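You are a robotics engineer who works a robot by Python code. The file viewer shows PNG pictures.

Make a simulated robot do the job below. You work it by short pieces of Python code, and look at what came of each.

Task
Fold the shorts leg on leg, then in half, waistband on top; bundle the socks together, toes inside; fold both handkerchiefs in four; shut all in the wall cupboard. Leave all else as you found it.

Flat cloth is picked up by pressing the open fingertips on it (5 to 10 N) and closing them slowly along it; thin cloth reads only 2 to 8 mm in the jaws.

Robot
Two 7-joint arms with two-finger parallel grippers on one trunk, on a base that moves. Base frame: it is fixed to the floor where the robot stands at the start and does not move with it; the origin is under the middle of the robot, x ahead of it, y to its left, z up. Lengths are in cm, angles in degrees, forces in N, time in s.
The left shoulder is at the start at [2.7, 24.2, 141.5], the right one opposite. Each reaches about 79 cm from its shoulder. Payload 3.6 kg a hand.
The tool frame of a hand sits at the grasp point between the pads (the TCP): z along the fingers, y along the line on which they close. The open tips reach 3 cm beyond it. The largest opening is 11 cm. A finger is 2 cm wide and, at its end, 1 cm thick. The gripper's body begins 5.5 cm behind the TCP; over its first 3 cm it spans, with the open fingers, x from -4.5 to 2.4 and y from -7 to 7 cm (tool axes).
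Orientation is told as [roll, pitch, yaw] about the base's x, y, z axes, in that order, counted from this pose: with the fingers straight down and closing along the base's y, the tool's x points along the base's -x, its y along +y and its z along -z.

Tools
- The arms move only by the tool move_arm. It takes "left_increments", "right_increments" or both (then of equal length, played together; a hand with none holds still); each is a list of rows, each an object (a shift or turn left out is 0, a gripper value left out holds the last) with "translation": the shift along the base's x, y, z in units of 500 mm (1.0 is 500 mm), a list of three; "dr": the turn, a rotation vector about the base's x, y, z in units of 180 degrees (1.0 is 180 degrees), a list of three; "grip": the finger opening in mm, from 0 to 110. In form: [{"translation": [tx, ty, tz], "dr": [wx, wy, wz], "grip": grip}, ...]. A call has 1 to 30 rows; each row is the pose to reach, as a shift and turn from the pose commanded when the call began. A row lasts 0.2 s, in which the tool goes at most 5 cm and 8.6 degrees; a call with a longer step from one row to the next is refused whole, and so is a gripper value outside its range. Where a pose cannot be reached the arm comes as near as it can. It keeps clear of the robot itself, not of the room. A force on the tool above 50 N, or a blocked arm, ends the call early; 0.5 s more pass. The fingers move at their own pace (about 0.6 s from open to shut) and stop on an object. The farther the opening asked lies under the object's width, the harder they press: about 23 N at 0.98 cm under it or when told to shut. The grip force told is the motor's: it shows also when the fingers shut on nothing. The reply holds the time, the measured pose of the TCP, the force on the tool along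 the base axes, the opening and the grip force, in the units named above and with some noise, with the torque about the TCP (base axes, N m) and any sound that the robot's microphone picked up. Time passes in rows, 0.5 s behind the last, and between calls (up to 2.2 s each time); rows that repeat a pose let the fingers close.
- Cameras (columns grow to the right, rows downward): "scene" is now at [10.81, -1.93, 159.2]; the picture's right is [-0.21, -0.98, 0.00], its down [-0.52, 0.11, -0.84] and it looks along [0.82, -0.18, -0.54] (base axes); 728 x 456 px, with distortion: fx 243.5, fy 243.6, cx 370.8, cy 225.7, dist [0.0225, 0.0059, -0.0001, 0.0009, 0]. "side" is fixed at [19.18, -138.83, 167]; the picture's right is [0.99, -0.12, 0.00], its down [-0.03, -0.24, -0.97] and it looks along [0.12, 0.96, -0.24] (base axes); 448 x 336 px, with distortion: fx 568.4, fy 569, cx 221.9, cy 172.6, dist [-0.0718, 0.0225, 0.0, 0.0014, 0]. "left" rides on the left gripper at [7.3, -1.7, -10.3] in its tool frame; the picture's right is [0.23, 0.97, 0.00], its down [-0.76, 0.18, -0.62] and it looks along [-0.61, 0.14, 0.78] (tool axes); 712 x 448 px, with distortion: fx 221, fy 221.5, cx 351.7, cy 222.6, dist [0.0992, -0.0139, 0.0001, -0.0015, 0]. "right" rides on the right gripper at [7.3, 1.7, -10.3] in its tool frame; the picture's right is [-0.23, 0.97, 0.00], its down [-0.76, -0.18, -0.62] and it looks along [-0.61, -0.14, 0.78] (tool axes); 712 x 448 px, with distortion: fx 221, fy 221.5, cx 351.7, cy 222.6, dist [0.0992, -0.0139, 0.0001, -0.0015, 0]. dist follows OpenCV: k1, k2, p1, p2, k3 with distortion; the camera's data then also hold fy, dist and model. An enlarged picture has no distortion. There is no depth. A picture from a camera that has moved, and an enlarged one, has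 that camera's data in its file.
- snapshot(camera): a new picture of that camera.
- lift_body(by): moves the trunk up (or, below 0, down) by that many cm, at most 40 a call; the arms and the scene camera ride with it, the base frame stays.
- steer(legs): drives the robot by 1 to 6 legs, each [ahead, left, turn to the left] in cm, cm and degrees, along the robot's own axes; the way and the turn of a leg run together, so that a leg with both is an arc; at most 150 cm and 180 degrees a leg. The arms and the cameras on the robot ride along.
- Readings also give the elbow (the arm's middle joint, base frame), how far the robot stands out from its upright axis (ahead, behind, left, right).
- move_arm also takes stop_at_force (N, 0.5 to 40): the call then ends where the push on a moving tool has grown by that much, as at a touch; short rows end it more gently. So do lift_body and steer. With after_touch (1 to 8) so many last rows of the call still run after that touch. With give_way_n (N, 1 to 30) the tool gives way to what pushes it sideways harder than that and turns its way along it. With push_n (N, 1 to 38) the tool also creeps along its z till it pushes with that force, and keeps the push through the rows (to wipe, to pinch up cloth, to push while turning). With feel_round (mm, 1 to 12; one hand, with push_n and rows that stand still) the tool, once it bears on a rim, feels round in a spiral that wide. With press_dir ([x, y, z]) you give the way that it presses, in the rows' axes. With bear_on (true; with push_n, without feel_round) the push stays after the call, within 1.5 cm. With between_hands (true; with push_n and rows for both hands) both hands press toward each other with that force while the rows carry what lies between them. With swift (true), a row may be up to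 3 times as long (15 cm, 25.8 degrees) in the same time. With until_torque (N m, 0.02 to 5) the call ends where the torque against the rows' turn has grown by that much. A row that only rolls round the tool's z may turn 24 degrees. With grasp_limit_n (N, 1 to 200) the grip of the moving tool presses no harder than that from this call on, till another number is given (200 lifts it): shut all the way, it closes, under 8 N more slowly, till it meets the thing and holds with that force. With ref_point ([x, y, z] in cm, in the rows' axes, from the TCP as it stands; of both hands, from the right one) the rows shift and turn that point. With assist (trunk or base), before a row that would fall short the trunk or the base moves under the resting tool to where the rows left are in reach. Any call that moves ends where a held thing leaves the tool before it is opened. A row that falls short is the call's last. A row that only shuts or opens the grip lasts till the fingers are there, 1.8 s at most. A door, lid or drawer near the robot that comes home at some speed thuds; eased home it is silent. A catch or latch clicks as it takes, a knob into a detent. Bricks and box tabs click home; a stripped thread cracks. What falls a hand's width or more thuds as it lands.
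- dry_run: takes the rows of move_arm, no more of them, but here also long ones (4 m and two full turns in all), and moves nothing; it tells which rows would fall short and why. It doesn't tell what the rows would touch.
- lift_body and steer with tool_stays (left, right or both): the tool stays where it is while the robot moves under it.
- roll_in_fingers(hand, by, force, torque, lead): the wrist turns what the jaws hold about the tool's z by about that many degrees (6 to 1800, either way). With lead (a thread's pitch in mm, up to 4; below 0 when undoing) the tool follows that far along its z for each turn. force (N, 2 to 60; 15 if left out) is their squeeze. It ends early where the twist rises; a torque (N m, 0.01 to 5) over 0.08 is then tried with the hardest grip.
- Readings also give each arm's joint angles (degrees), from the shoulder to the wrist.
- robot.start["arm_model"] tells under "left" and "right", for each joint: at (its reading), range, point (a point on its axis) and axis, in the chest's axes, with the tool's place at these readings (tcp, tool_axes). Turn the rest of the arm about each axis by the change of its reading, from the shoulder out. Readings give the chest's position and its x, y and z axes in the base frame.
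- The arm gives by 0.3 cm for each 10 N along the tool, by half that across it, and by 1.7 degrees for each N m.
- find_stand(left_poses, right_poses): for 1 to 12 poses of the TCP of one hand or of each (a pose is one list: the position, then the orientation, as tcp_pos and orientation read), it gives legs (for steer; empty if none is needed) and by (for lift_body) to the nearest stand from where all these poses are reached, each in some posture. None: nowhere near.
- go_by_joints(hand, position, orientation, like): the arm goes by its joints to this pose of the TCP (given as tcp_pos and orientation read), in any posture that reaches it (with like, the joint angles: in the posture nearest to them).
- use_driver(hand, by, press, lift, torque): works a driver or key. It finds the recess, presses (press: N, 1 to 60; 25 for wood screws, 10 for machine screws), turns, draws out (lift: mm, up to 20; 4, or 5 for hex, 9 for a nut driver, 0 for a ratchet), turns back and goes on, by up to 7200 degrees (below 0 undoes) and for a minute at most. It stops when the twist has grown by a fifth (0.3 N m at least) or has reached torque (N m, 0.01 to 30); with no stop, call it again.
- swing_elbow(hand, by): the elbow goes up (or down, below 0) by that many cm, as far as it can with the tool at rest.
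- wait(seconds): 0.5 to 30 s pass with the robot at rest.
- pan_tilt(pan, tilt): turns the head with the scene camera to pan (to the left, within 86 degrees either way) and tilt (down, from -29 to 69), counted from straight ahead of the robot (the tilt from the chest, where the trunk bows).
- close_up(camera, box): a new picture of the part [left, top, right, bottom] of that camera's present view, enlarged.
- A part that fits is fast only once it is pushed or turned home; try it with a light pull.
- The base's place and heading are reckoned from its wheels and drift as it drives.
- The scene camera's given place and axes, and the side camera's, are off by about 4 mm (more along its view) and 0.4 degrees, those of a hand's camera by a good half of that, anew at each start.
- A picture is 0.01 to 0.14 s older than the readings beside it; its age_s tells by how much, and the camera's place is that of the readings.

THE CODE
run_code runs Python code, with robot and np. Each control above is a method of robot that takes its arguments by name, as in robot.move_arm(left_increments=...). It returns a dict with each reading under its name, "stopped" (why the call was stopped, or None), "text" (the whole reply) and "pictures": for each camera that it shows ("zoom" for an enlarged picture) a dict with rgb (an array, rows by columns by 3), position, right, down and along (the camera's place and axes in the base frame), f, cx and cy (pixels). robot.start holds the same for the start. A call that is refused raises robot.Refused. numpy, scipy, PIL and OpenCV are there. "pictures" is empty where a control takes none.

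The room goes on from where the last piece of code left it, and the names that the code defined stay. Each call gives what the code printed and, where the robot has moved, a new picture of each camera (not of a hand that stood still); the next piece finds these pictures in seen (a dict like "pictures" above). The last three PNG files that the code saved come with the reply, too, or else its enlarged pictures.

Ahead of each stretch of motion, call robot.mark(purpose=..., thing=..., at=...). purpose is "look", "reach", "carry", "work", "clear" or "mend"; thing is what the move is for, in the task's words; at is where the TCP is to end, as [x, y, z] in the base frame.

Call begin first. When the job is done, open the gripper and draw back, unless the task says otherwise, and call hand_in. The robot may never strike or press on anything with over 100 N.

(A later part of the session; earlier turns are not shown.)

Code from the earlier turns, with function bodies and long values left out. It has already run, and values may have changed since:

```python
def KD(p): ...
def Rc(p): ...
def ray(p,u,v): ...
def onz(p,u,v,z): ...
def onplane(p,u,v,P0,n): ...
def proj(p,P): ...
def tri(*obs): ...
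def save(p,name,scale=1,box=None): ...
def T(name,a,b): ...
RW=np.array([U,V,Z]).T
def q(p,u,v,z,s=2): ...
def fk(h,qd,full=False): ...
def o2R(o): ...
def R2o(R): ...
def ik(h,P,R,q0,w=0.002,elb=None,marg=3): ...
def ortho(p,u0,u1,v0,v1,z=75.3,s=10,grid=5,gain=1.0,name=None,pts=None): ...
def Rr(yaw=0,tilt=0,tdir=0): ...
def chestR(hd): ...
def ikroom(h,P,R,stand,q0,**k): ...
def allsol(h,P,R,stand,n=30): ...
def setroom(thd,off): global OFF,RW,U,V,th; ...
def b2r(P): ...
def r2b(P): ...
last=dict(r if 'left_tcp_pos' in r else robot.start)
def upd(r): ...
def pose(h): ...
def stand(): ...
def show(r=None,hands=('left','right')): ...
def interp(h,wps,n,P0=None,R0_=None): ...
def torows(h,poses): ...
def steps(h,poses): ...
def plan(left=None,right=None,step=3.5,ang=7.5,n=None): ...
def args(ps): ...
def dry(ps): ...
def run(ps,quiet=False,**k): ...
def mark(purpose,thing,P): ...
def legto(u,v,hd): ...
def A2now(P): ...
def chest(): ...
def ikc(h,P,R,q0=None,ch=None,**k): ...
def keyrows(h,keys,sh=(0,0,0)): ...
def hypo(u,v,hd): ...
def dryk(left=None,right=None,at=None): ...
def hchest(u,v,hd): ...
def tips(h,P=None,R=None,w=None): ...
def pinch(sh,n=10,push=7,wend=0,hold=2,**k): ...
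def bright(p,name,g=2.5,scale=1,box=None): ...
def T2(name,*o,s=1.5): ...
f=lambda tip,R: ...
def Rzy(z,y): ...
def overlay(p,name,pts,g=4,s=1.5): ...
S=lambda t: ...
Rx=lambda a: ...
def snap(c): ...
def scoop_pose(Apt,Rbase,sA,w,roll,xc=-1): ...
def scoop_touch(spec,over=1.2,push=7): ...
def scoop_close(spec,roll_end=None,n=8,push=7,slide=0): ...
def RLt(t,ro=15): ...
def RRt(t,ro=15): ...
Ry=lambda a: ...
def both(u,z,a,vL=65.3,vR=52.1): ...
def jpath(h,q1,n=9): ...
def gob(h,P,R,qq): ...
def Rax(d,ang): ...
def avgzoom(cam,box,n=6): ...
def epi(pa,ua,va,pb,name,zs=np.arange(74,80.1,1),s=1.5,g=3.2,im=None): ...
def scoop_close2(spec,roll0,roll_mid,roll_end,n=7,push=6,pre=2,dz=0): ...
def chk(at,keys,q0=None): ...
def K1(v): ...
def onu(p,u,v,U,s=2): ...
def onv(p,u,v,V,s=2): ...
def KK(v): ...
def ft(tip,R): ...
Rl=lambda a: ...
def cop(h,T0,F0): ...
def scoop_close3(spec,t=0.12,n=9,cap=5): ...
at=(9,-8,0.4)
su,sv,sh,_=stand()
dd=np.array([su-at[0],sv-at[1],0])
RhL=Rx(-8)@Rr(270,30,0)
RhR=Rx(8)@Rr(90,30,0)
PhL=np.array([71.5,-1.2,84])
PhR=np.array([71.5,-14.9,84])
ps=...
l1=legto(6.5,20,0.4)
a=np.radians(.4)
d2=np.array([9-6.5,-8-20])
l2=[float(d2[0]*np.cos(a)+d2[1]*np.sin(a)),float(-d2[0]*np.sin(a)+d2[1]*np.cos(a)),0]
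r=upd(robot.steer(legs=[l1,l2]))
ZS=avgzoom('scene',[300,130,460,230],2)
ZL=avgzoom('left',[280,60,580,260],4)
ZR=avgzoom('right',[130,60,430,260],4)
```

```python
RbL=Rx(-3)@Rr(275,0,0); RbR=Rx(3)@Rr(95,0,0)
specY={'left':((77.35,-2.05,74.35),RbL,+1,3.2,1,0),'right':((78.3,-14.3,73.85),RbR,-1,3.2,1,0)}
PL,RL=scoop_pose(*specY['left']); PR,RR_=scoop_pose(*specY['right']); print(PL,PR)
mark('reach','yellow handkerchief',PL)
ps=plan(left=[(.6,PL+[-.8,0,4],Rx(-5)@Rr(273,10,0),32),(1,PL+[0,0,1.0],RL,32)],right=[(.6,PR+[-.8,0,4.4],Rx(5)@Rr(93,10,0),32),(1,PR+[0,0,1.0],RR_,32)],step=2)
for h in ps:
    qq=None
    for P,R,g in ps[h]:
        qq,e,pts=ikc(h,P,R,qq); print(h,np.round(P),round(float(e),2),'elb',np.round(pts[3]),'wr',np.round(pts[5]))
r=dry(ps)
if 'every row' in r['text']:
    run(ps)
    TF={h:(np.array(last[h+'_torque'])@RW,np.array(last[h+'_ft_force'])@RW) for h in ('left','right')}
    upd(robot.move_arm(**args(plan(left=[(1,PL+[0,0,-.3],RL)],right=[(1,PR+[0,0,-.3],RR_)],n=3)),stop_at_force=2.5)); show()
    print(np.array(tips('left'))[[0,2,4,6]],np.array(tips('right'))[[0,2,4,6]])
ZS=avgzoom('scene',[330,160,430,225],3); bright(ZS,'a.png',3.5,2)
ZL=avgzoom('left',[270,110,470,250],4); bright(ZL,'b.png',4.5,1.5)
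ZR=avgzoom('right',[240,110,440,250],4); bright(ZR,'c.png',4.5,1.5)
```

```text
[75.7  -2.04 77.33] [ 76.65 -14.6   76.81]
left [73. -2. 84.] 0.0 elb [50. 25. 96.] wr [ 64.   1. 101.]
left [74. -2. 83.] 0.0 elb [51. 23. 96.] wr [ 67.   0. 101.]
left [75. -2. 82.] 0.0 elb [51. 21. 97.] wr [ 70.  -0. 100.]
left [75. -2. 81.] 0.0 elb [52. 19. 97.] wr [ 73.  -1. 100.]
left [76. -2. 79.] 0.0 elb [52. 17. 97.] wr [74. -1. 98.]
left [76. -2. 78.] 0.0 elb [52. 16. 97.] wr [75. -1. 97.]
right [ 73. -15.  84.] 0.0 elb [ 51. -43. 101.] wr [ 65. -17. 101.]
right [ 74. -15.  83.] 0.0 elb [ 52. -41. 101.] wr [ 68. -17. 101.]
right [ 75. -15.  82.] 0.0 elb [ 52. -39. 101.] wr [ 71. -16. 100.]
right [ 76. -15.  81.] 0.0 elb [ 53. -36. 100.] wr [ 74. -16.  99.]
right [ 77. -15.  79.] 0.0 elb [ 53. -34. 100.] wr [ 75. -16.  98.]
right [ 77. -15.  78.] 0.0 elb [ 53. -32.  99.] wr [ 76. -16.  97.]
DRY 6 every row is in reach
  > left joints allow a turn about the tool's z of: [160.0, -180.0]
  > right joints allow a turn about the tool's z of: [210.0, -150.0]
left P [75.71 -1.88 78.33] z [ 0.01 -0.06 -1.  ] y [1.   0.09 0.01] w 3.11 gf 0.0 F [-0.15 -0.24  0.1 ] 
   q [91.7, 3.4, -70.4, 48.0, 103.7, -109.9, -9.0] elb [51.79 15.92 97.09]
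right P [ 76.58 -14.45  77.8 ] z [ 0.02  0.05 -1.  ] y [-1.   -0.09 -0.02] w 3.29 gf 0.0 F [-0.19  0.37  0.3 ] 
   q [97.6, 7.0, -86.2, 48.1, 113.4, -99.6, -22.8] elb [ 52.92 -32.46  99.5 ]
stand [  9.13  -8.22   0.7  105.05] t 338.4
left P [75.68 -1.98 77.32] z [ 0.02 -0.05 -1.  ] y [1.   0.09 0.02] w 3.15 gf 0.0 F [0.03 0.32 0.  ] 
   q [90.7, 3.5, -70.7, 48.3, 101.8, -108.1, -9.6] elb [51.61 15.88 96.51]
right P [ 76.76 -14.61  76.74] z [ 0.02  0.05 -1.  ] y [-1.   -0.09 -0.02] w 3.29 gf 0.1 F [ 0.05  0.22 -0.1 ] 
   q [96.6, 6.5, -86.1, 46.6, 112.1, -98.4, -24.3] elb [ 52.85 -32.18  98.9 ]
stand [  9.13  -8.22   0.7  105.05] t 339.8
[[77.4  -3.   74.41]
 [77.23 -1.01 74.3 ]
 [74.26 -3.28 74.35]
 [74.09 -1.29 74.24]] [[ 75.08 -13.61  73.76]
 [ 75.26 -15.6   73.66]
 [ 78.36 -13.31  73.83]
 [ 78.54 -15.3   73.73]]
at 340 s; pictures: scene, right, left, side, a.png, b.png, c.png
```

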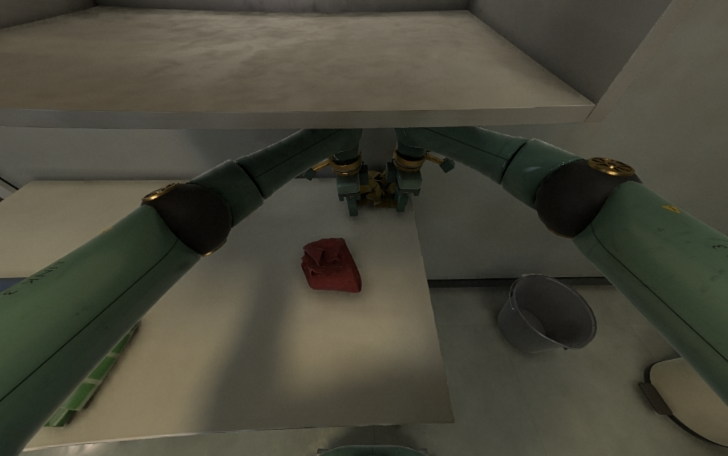

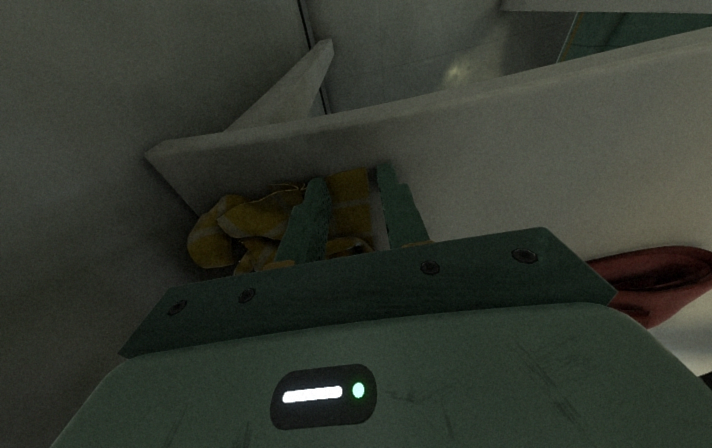

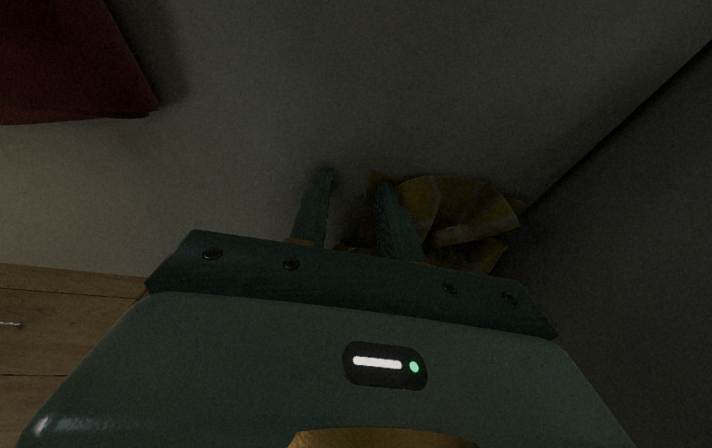

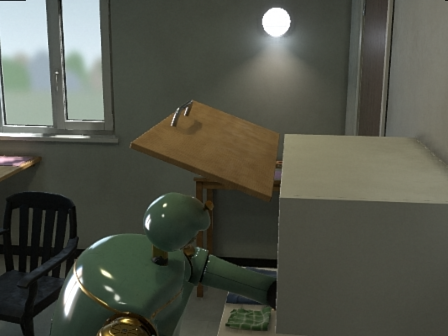

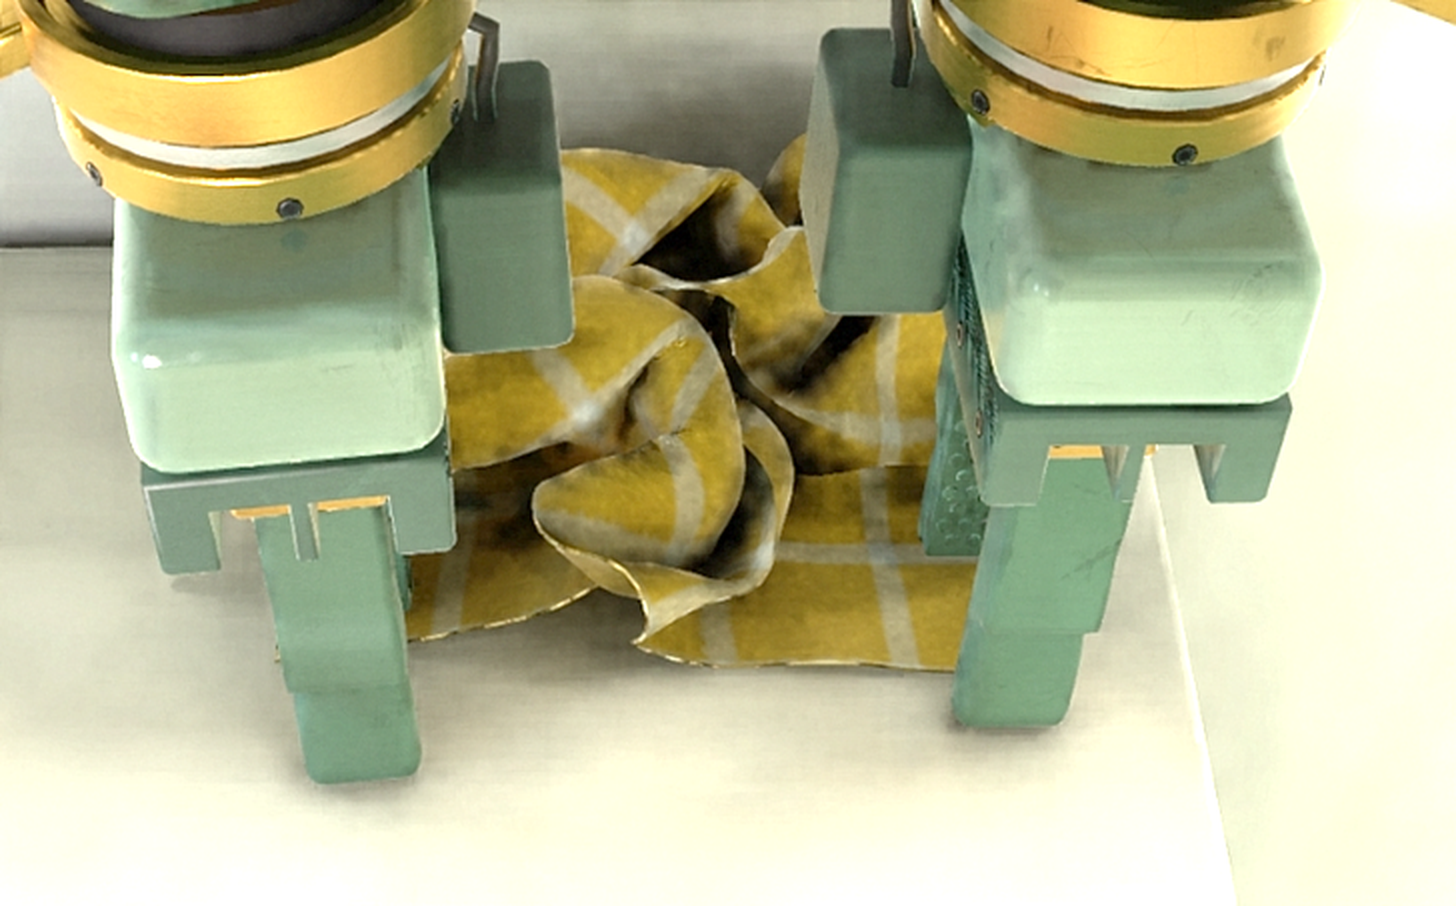

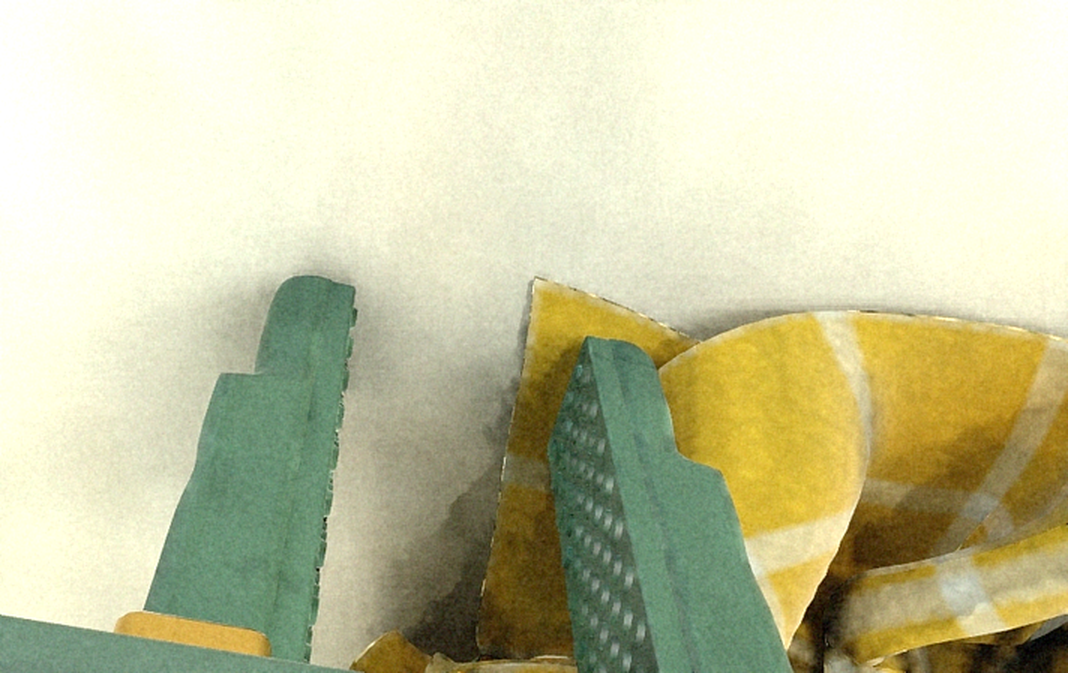

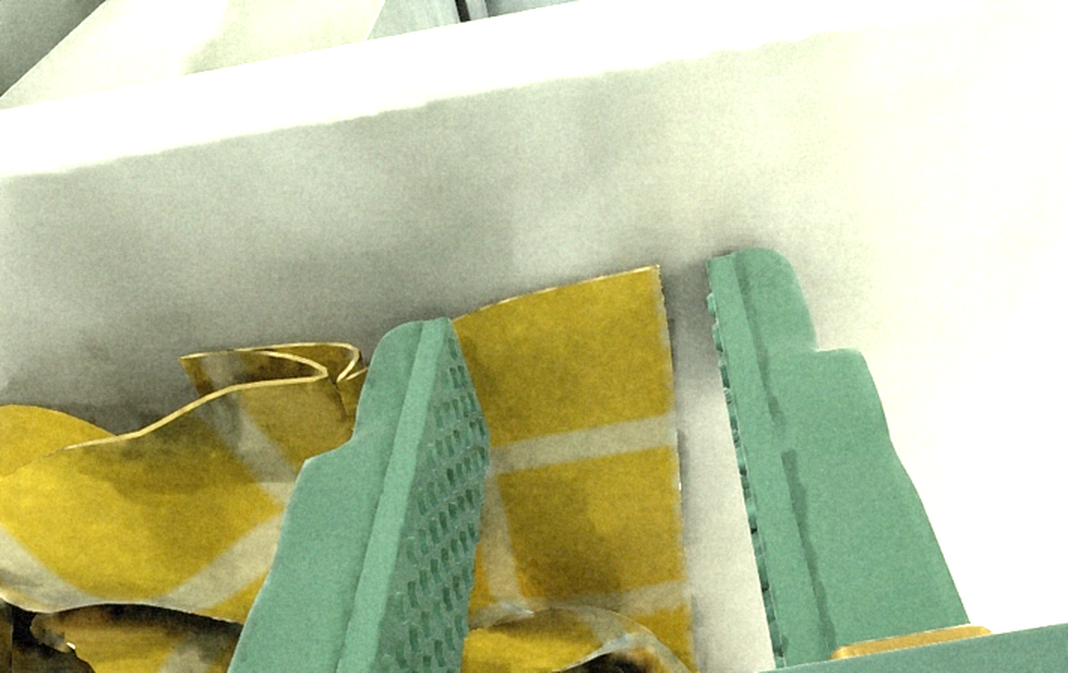

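```python
Pl,Rl_=pose('left')
run(plan(left=[(1,Pl+[1.15,.25,0.03],Rl_)],n=3),quiet=True)
r=upd(robot.move_arm(left_increments=[{}]*4,right_increments=[{}]*4,push_n=8,press_dir=[0,0,-1])); show(r)
for h in ('left','right'): cop(h,*TF[h]); print(np.array(tips(h))[[0,2,4,6]])
ZL=avgzoom('left',[270,110,470,250],4); bright(ZL,'b.png',4.5,1.5)
ZR=avgzoom('right',[240,110,440,250],4); bright(ZR,'c.png',4.5,1.5)
```

```text
> left joints allow a turn about the tool's z of: [150.0, -190.0]
  > right joints allow a turn about the tool's z of: [210.0, -150.0]
left P [76.81 -1.77 77.25] z [ 0.03 -0.04 -1.  ] y [1.   0.09 0.02] w 3.15 gf 0.2 F [0.61 0.87 9.  ] 
   q [91.6, 0.5, -70.2, 41.0, 100.0, -106.4, -14.4] elb [51.7  14.25 97.1 ]
right P [ 76.67 -14.63  76.58] z [ 0.02  0.05 -1.  ] y [-1.   -0.09 -0.02] w 3.29 gf 0.1 F [ 1.28 -0.62  9.9 ] 
   q [96.2, 6.0, -86.0, 45.6, 112.0, -98.4, -24.9] elb [ 52.78 -31.99  98.81]
stand [  9.13  -8.22   0.7  105.09] t 341.6
F [0.76 1.11 8.9 ] T [ 0.06 -0.23 -0.01] cop u,v 2.36 0.26
[[78.55 -2.76 74.34]
 [78.38 -0.77 74.25]
 [75.41 -3.03 74.26]
 [75.24 -1.04 74.17]]
F [ 1.47 -0.98  9.6 ] T [-0.04  0.26  0.02] cop u,v -3.14 -0.13
[[ 74.99 -13.63  73.6 ]
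 [ 75.17 -15.62  73.5 ]
 [ 78.27 -13.34  73.67]
 [ 78.45 -15.33  73.57]]
at 342 s; pictures: scene, left, side, b.png, c.png
```

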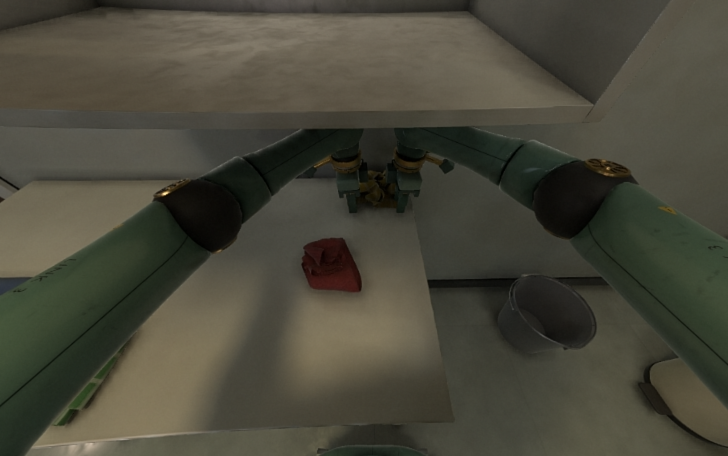

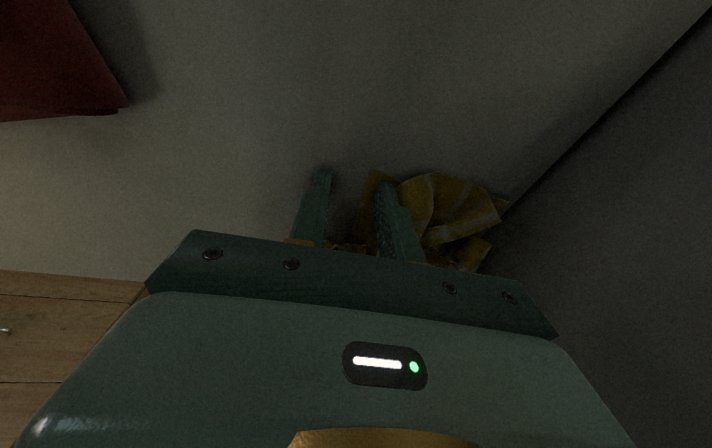

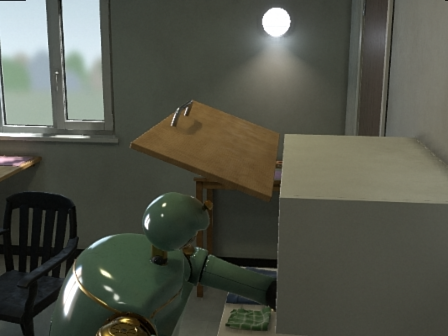

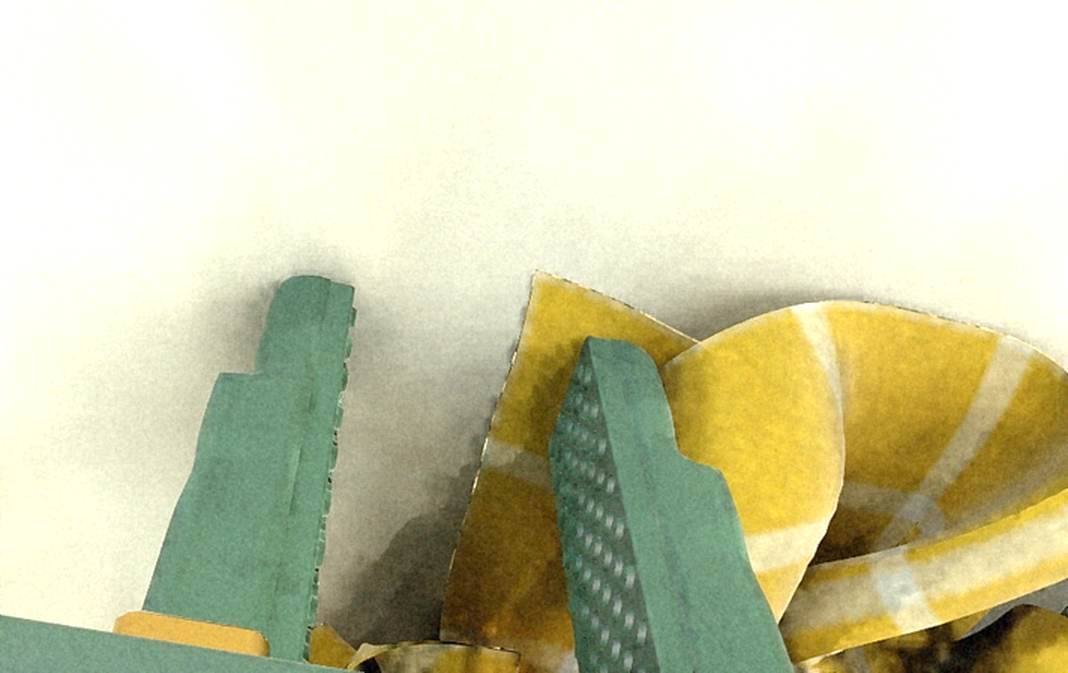

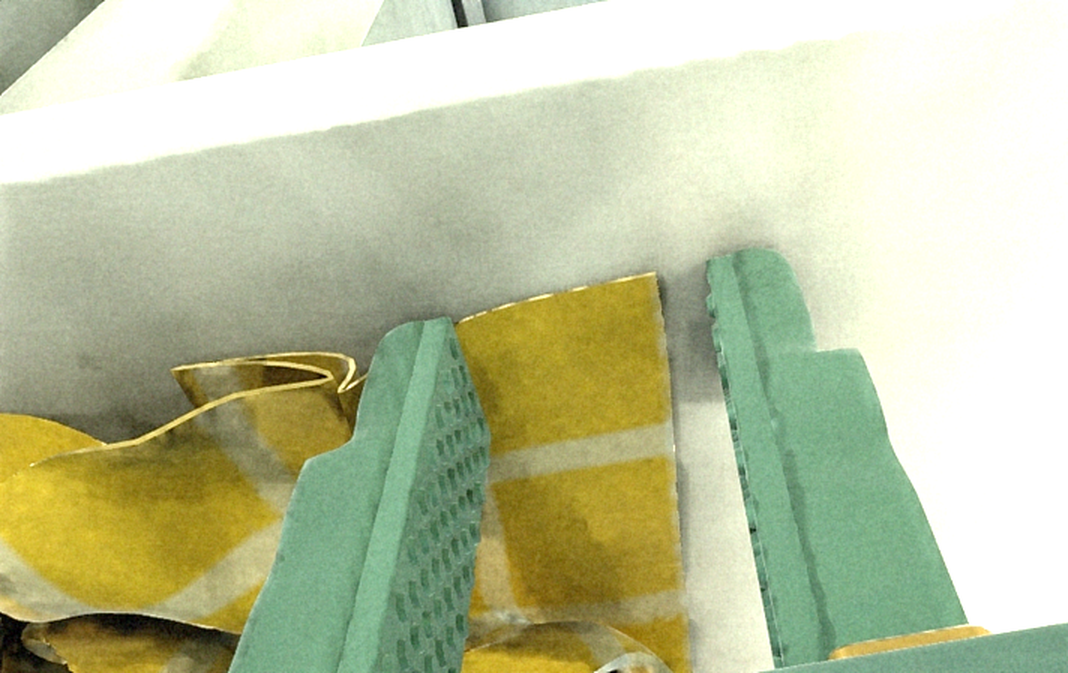

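```python
specY={'left':(None,RbL,+1,3.15,1,0),'right':(None,RbR,-1,3.25,1,0)}
ps=scoop_close3(specY,t={'left':0.16,'right':0.025},n=8,cap=9)
r=dry(ps)
if 'every row' in r['text']: run(ps,push_n=8,press_dir=[0,0,-1])
ZS=avgzoom('scene',[330,160,430,225],3); bright(ZS,'a.png',3.5,1.5)
ZL=avgzoom('left',[290,130,430,230],4); bright(ZL,'b.png',4.5,1.5)
ZR=avgzoom('right',[280,130,420,230],4); bright(ZR,'c.png',4.5,1.5)
```

```text
DRY 10 every row is in reach
  > left joints allow a turn about the tool's z of: [160.0, -180.0]
  > right joints allow a turn about the tool's z of: [210.0, -140.0]
left P [77.7  -1.71 77.3 ] z [ 0.15 -0.04 -0.99] y [0.99 0.09 0.14] w 0.0 gf 17.3 F [-4.44  0.06  8.  ] 
   q [90.4, 4.1, -71.5, 49.3, 93.7, -100.7, -12.5] elb [51.64 16.18 96.4 ]
right P [ 78.05 -14.39  76.54] z [ 0.04  0.06 -1.  ] y [-1.   -0.08 -0.05] w 0.21 gf 22.8 F [0.22 0.36 8.2 ] 
   q [96.3, 3.2, -85.2, 39.6, 110.1, -96.4, -28.4] elb [ 52.73 -30.45  98.79]
stand [  9.13  -8.22   0.7  105.08] t 343.9
at 344 s; pictures: scene, right, left, side, a.png, b.png, c.png
```

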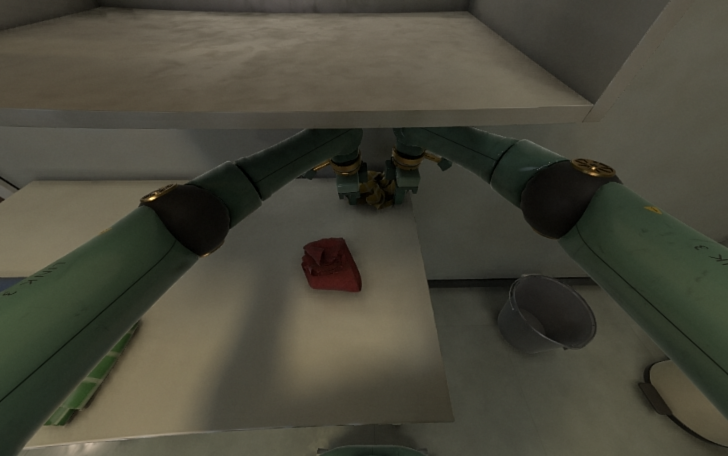

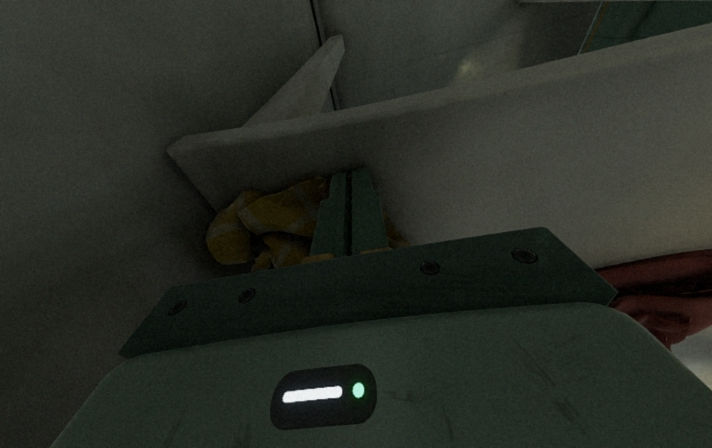

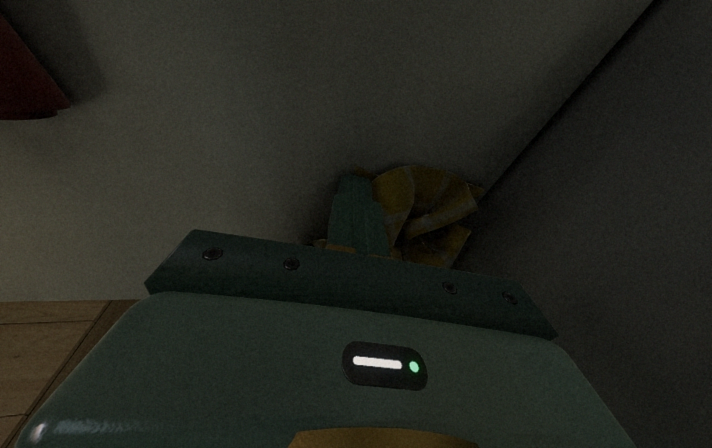

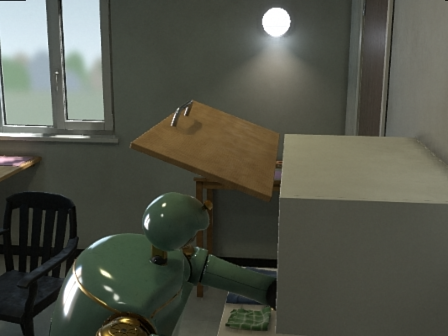

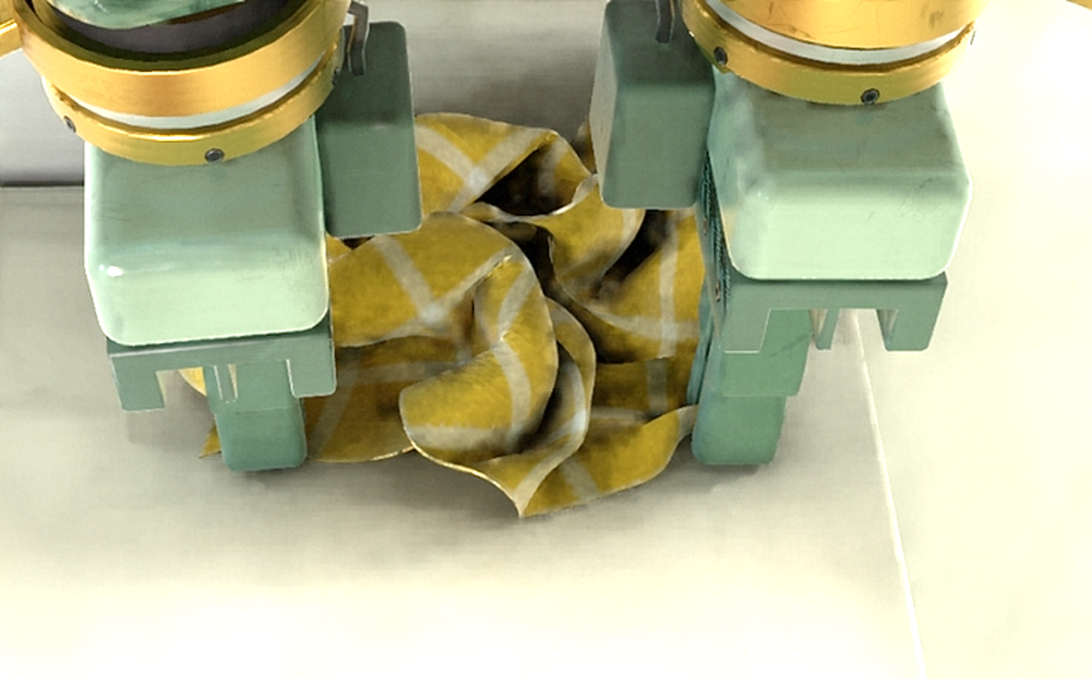

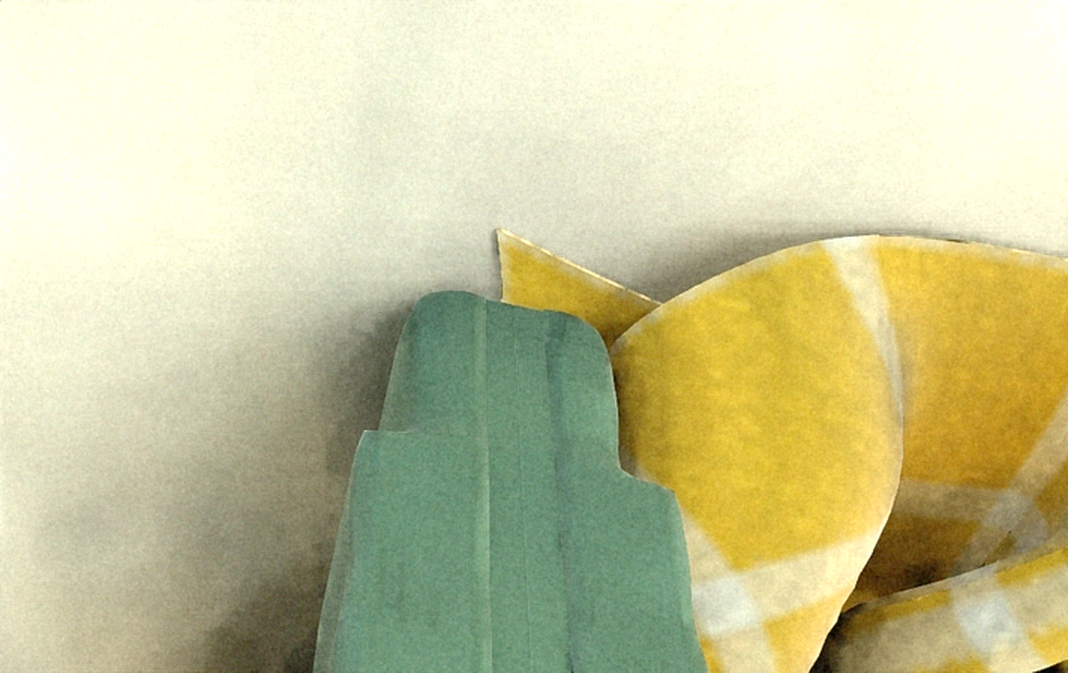

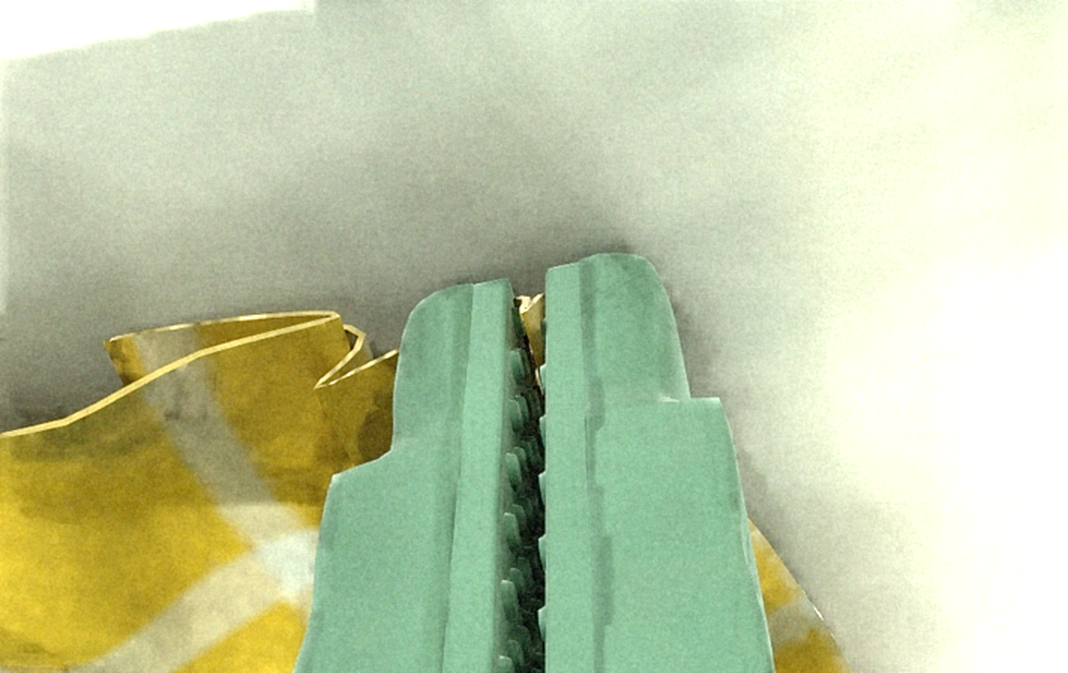

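```python
print(q(ZL,498,229,74.25,1.5),q(ZL,660,302,74.25,1.5))
Pr,Rr_=pose('right'); Pl,Rl_=pose('left')
RbL=Rx(-5)@Rr(272,0,0)
Ph,Rhh=scoop_pose((78.6,-3.8,77.3),RbL,+1,3.4,2,0)
mark('mend','yellow handkerchief',Ph)
ps=plan(left=[(.4,Pl+[-.6,0,1.8],None,10),(1,Ph,Rhh,34)],right=[(1,Pr+[-1.2,-2.5,3.2],Rx(6)@Rr(95,8,0))],step=1.2)
r=dry(ps)
if 'every row' in r['text']: run(ps)
ZS=avgzoom('scene',[330,160,430,225],3); bright(ZS,'a.png',3.5,2)
ZL=avgzoom('left',[270,90,470,240],4); bright(ZL,'b.png',4.5,2)
```

```text
[77.87 -0.24 74.25] [79.69 -0.6  74.25]
DRY 4 every row is in reach
  > left joints allow a turn about the tool's z of: [150.0, -190.0]
  > right joints allow a turn about the tool's z of: [200.0, -150.0]
left P [77.   -3.52 79.72] z [ 0.04 -0.09 -1.  ] y [1.   0.03 0.03] w 3.39 gf 0.0 F [-0.26  0.24  0.  ] 
   q [93.5, -0.4, -68.4, 41.9, 101.9, -108.0, -15.7] elb [51.91 13.79 98.11]
right P [ 76.89 -16.94  79.29] z [ 0.14  0.1  -0.99] y [-0.99 -0.07 -0.14] w 0.21 gf 23.2 F [ 0.08  0.53 -0.3 ] 
   q [97.6, 16.9, -84.9, 63.0, 107.1, -93.5, -19.9] elb [ 52.38 -37.85  99.62]
stand [  9.13  -8.22   0.7  105.02] t 345.2
at 345 s; pictures: scene, right, left, side, a.png, b.png
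```

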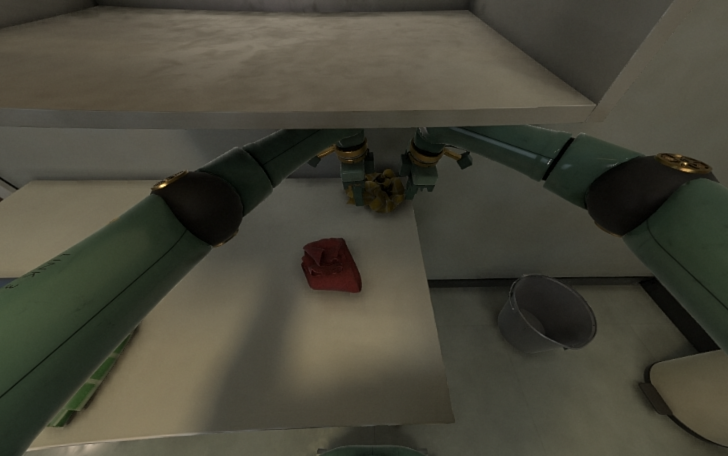

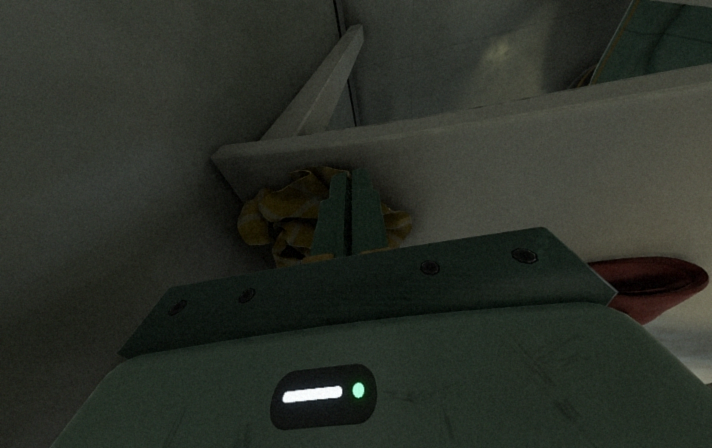

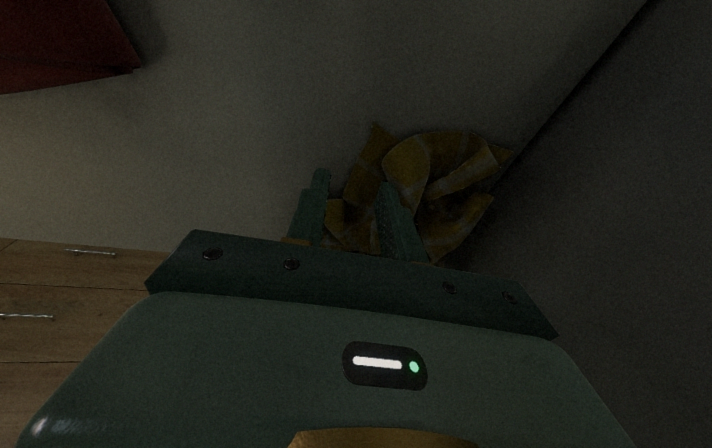

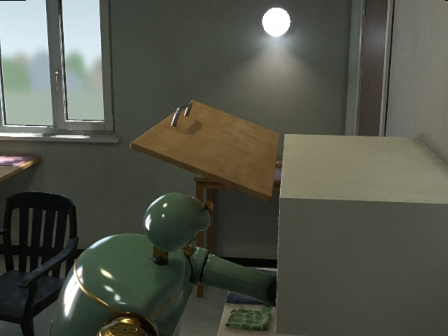

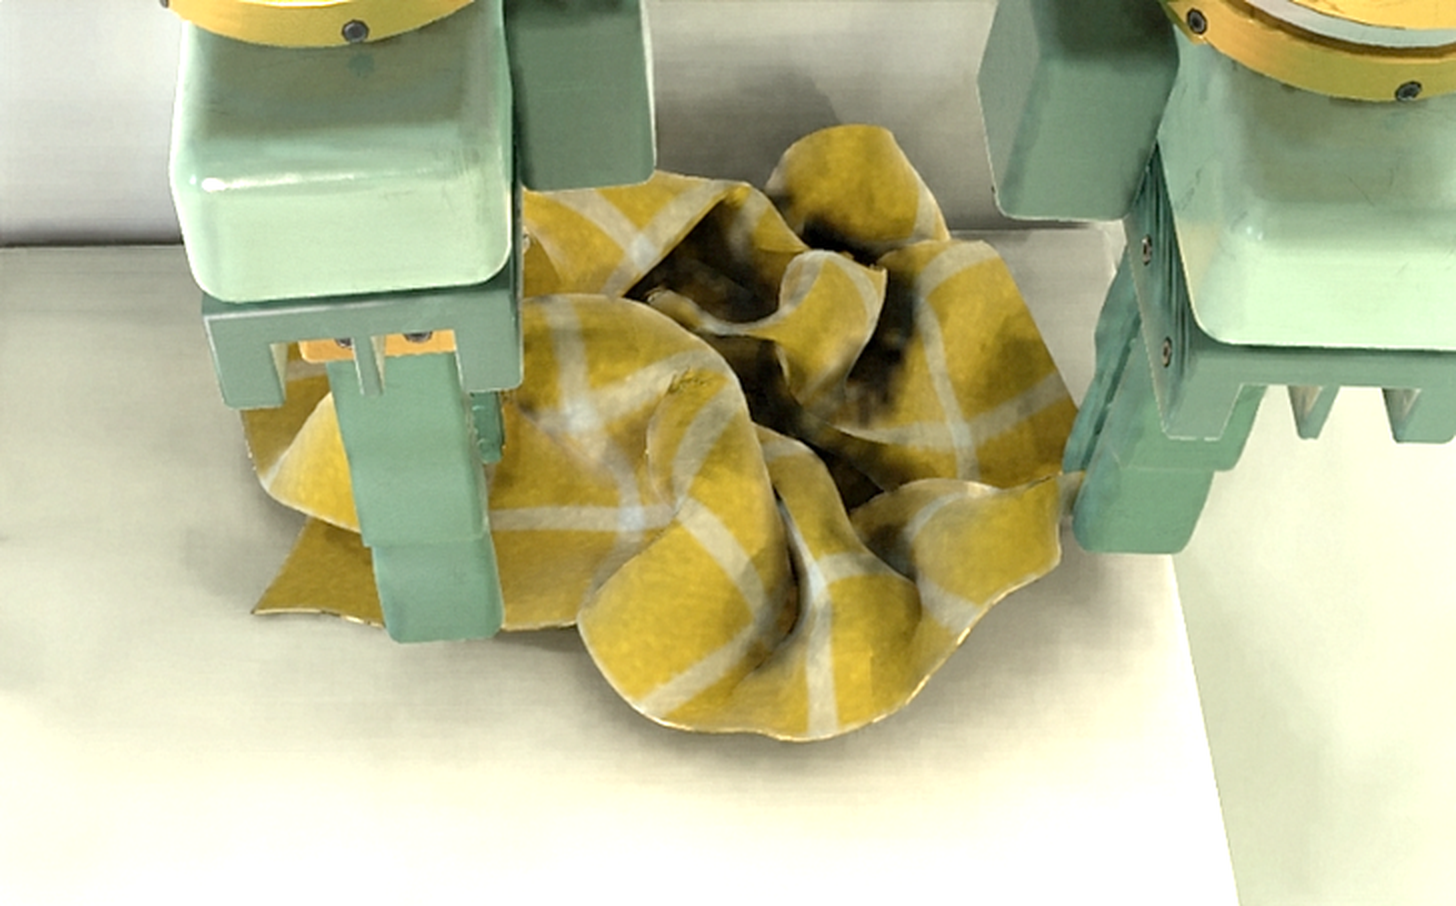

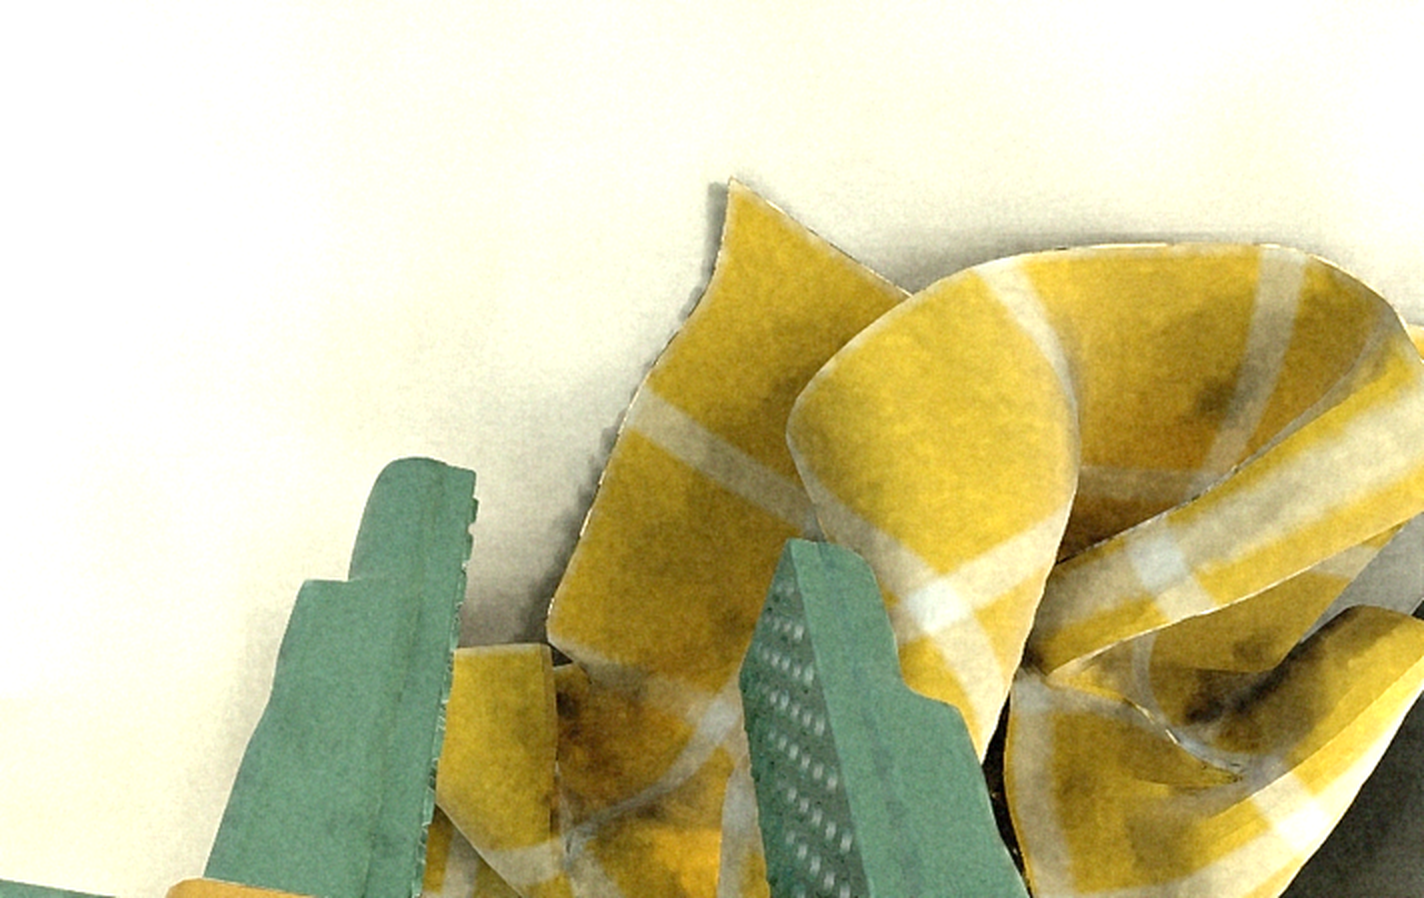

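```python
for a in [(735,178),(690,320),(635,410),(548,630),(812,520),(715,715)]: print(a,q(ZL,*a,74.3))
for a in [(788,430),(820,535),(860,330)]: print('rim',a,[q(ZL,*a,z_) for z_ in (74.6,75.4)])
print(pose('left')[0])
ortho(ZL,72,86,-12,3,74.3,50,1,4.5,'a.png')
```

```text
(735, 178) [77.65 -0.16 74.3 ]
(690, 320) [77.65 -1.8  74.3 ]
(635, 410) [77.34 -3.05 74.3 ]
(548, 630) [77.07 -6.54 74.3 ]
(812, 520) [79.97 -3.98 74.3 ]
(715, 715) [79.78 -7.45 74.3 ]
rim (788, 430) [array([79.14, -2.7 , 74.6 ]), array([78.9, -2.3, 75.4])]
rim (820, 535) [array([80.05, -4.  , 74.6 ]), array([79.76, -3.53, 75.4 ])]
rim (860, 330) [array([79.5, -1.3, 74.6]), array([79.24, -0.98, 75.4 ])]
[77.   -3.52 79.72]
at 345 s; pictures: a.png
```

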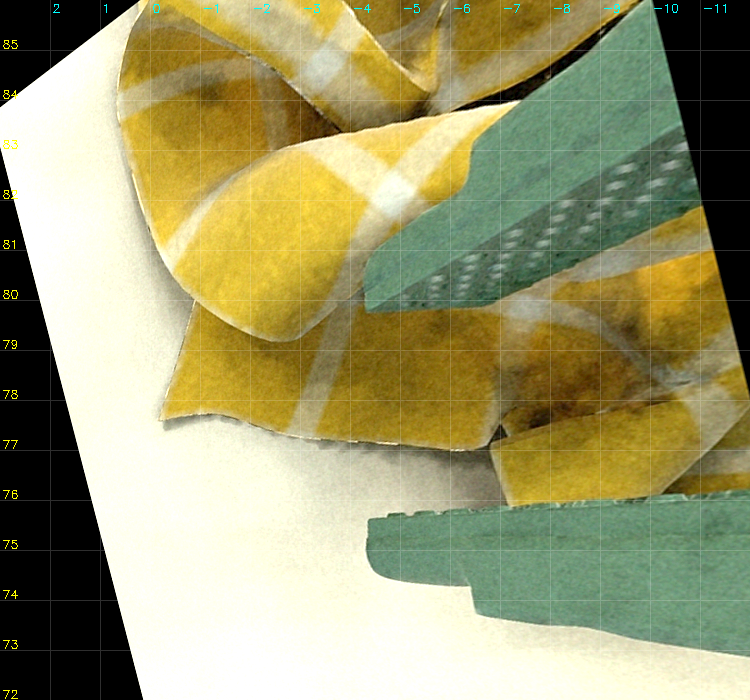

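```python
RbL=Rx(-2)@Rr(268,0,0)
specL={'left':((79.35,-4.4,74.3),RbL,+1,3.2,1.5,0)}
PL,RL=scoop_pose(*specL['left'])
T0=np.array(last['left_torque'])@RW; F0=np.array(last['left_ft_force'])@RW
mark('reach','yellow handkerchief',PL)
t=dryk([(PL+[0,0,1],RL),(PL,RL)])
if 'every row' in t: scoop_touch(specL,over=1.0,push=8); cop('left',T0,F0); print(np.array(tips('left'))[[0,2,4,6]])
ZL=avgzoom('left',[270,110,470,250],4); bright(ZL,'b.png',4,1.5)
```

```text
None every row is in reach
  > left joints allow a turn about the tool's z of: [140.0, -200.0]
left P [77.65 -4.25 77.23] z [ 0.03 -0.03 -1.  ] y [ 1.   -0.03  0.03] w 3.08 gf 0.1 F [-1.32  1.22  7.3 ] 
   q [94.3, -9.3, -69.1, 24.4, 96.9, -103.0, -28.7] elb [51.23  9.   98.71]
stand [  9.13  -8.22   0.7  105.06] t 348.4
F [-1.06  0.98  7.3 ] T [0.08 0.09 0.  ] cop u,v -0.82 0.7
[[79.23 -5.4  74.3 ]
 [79.3  -3.4  74.24]
 [76.15 -5.29 74.22]
 [76.22 -3.3  74.16]]
at 348 s; pictures: scene, left, side, b.png
```

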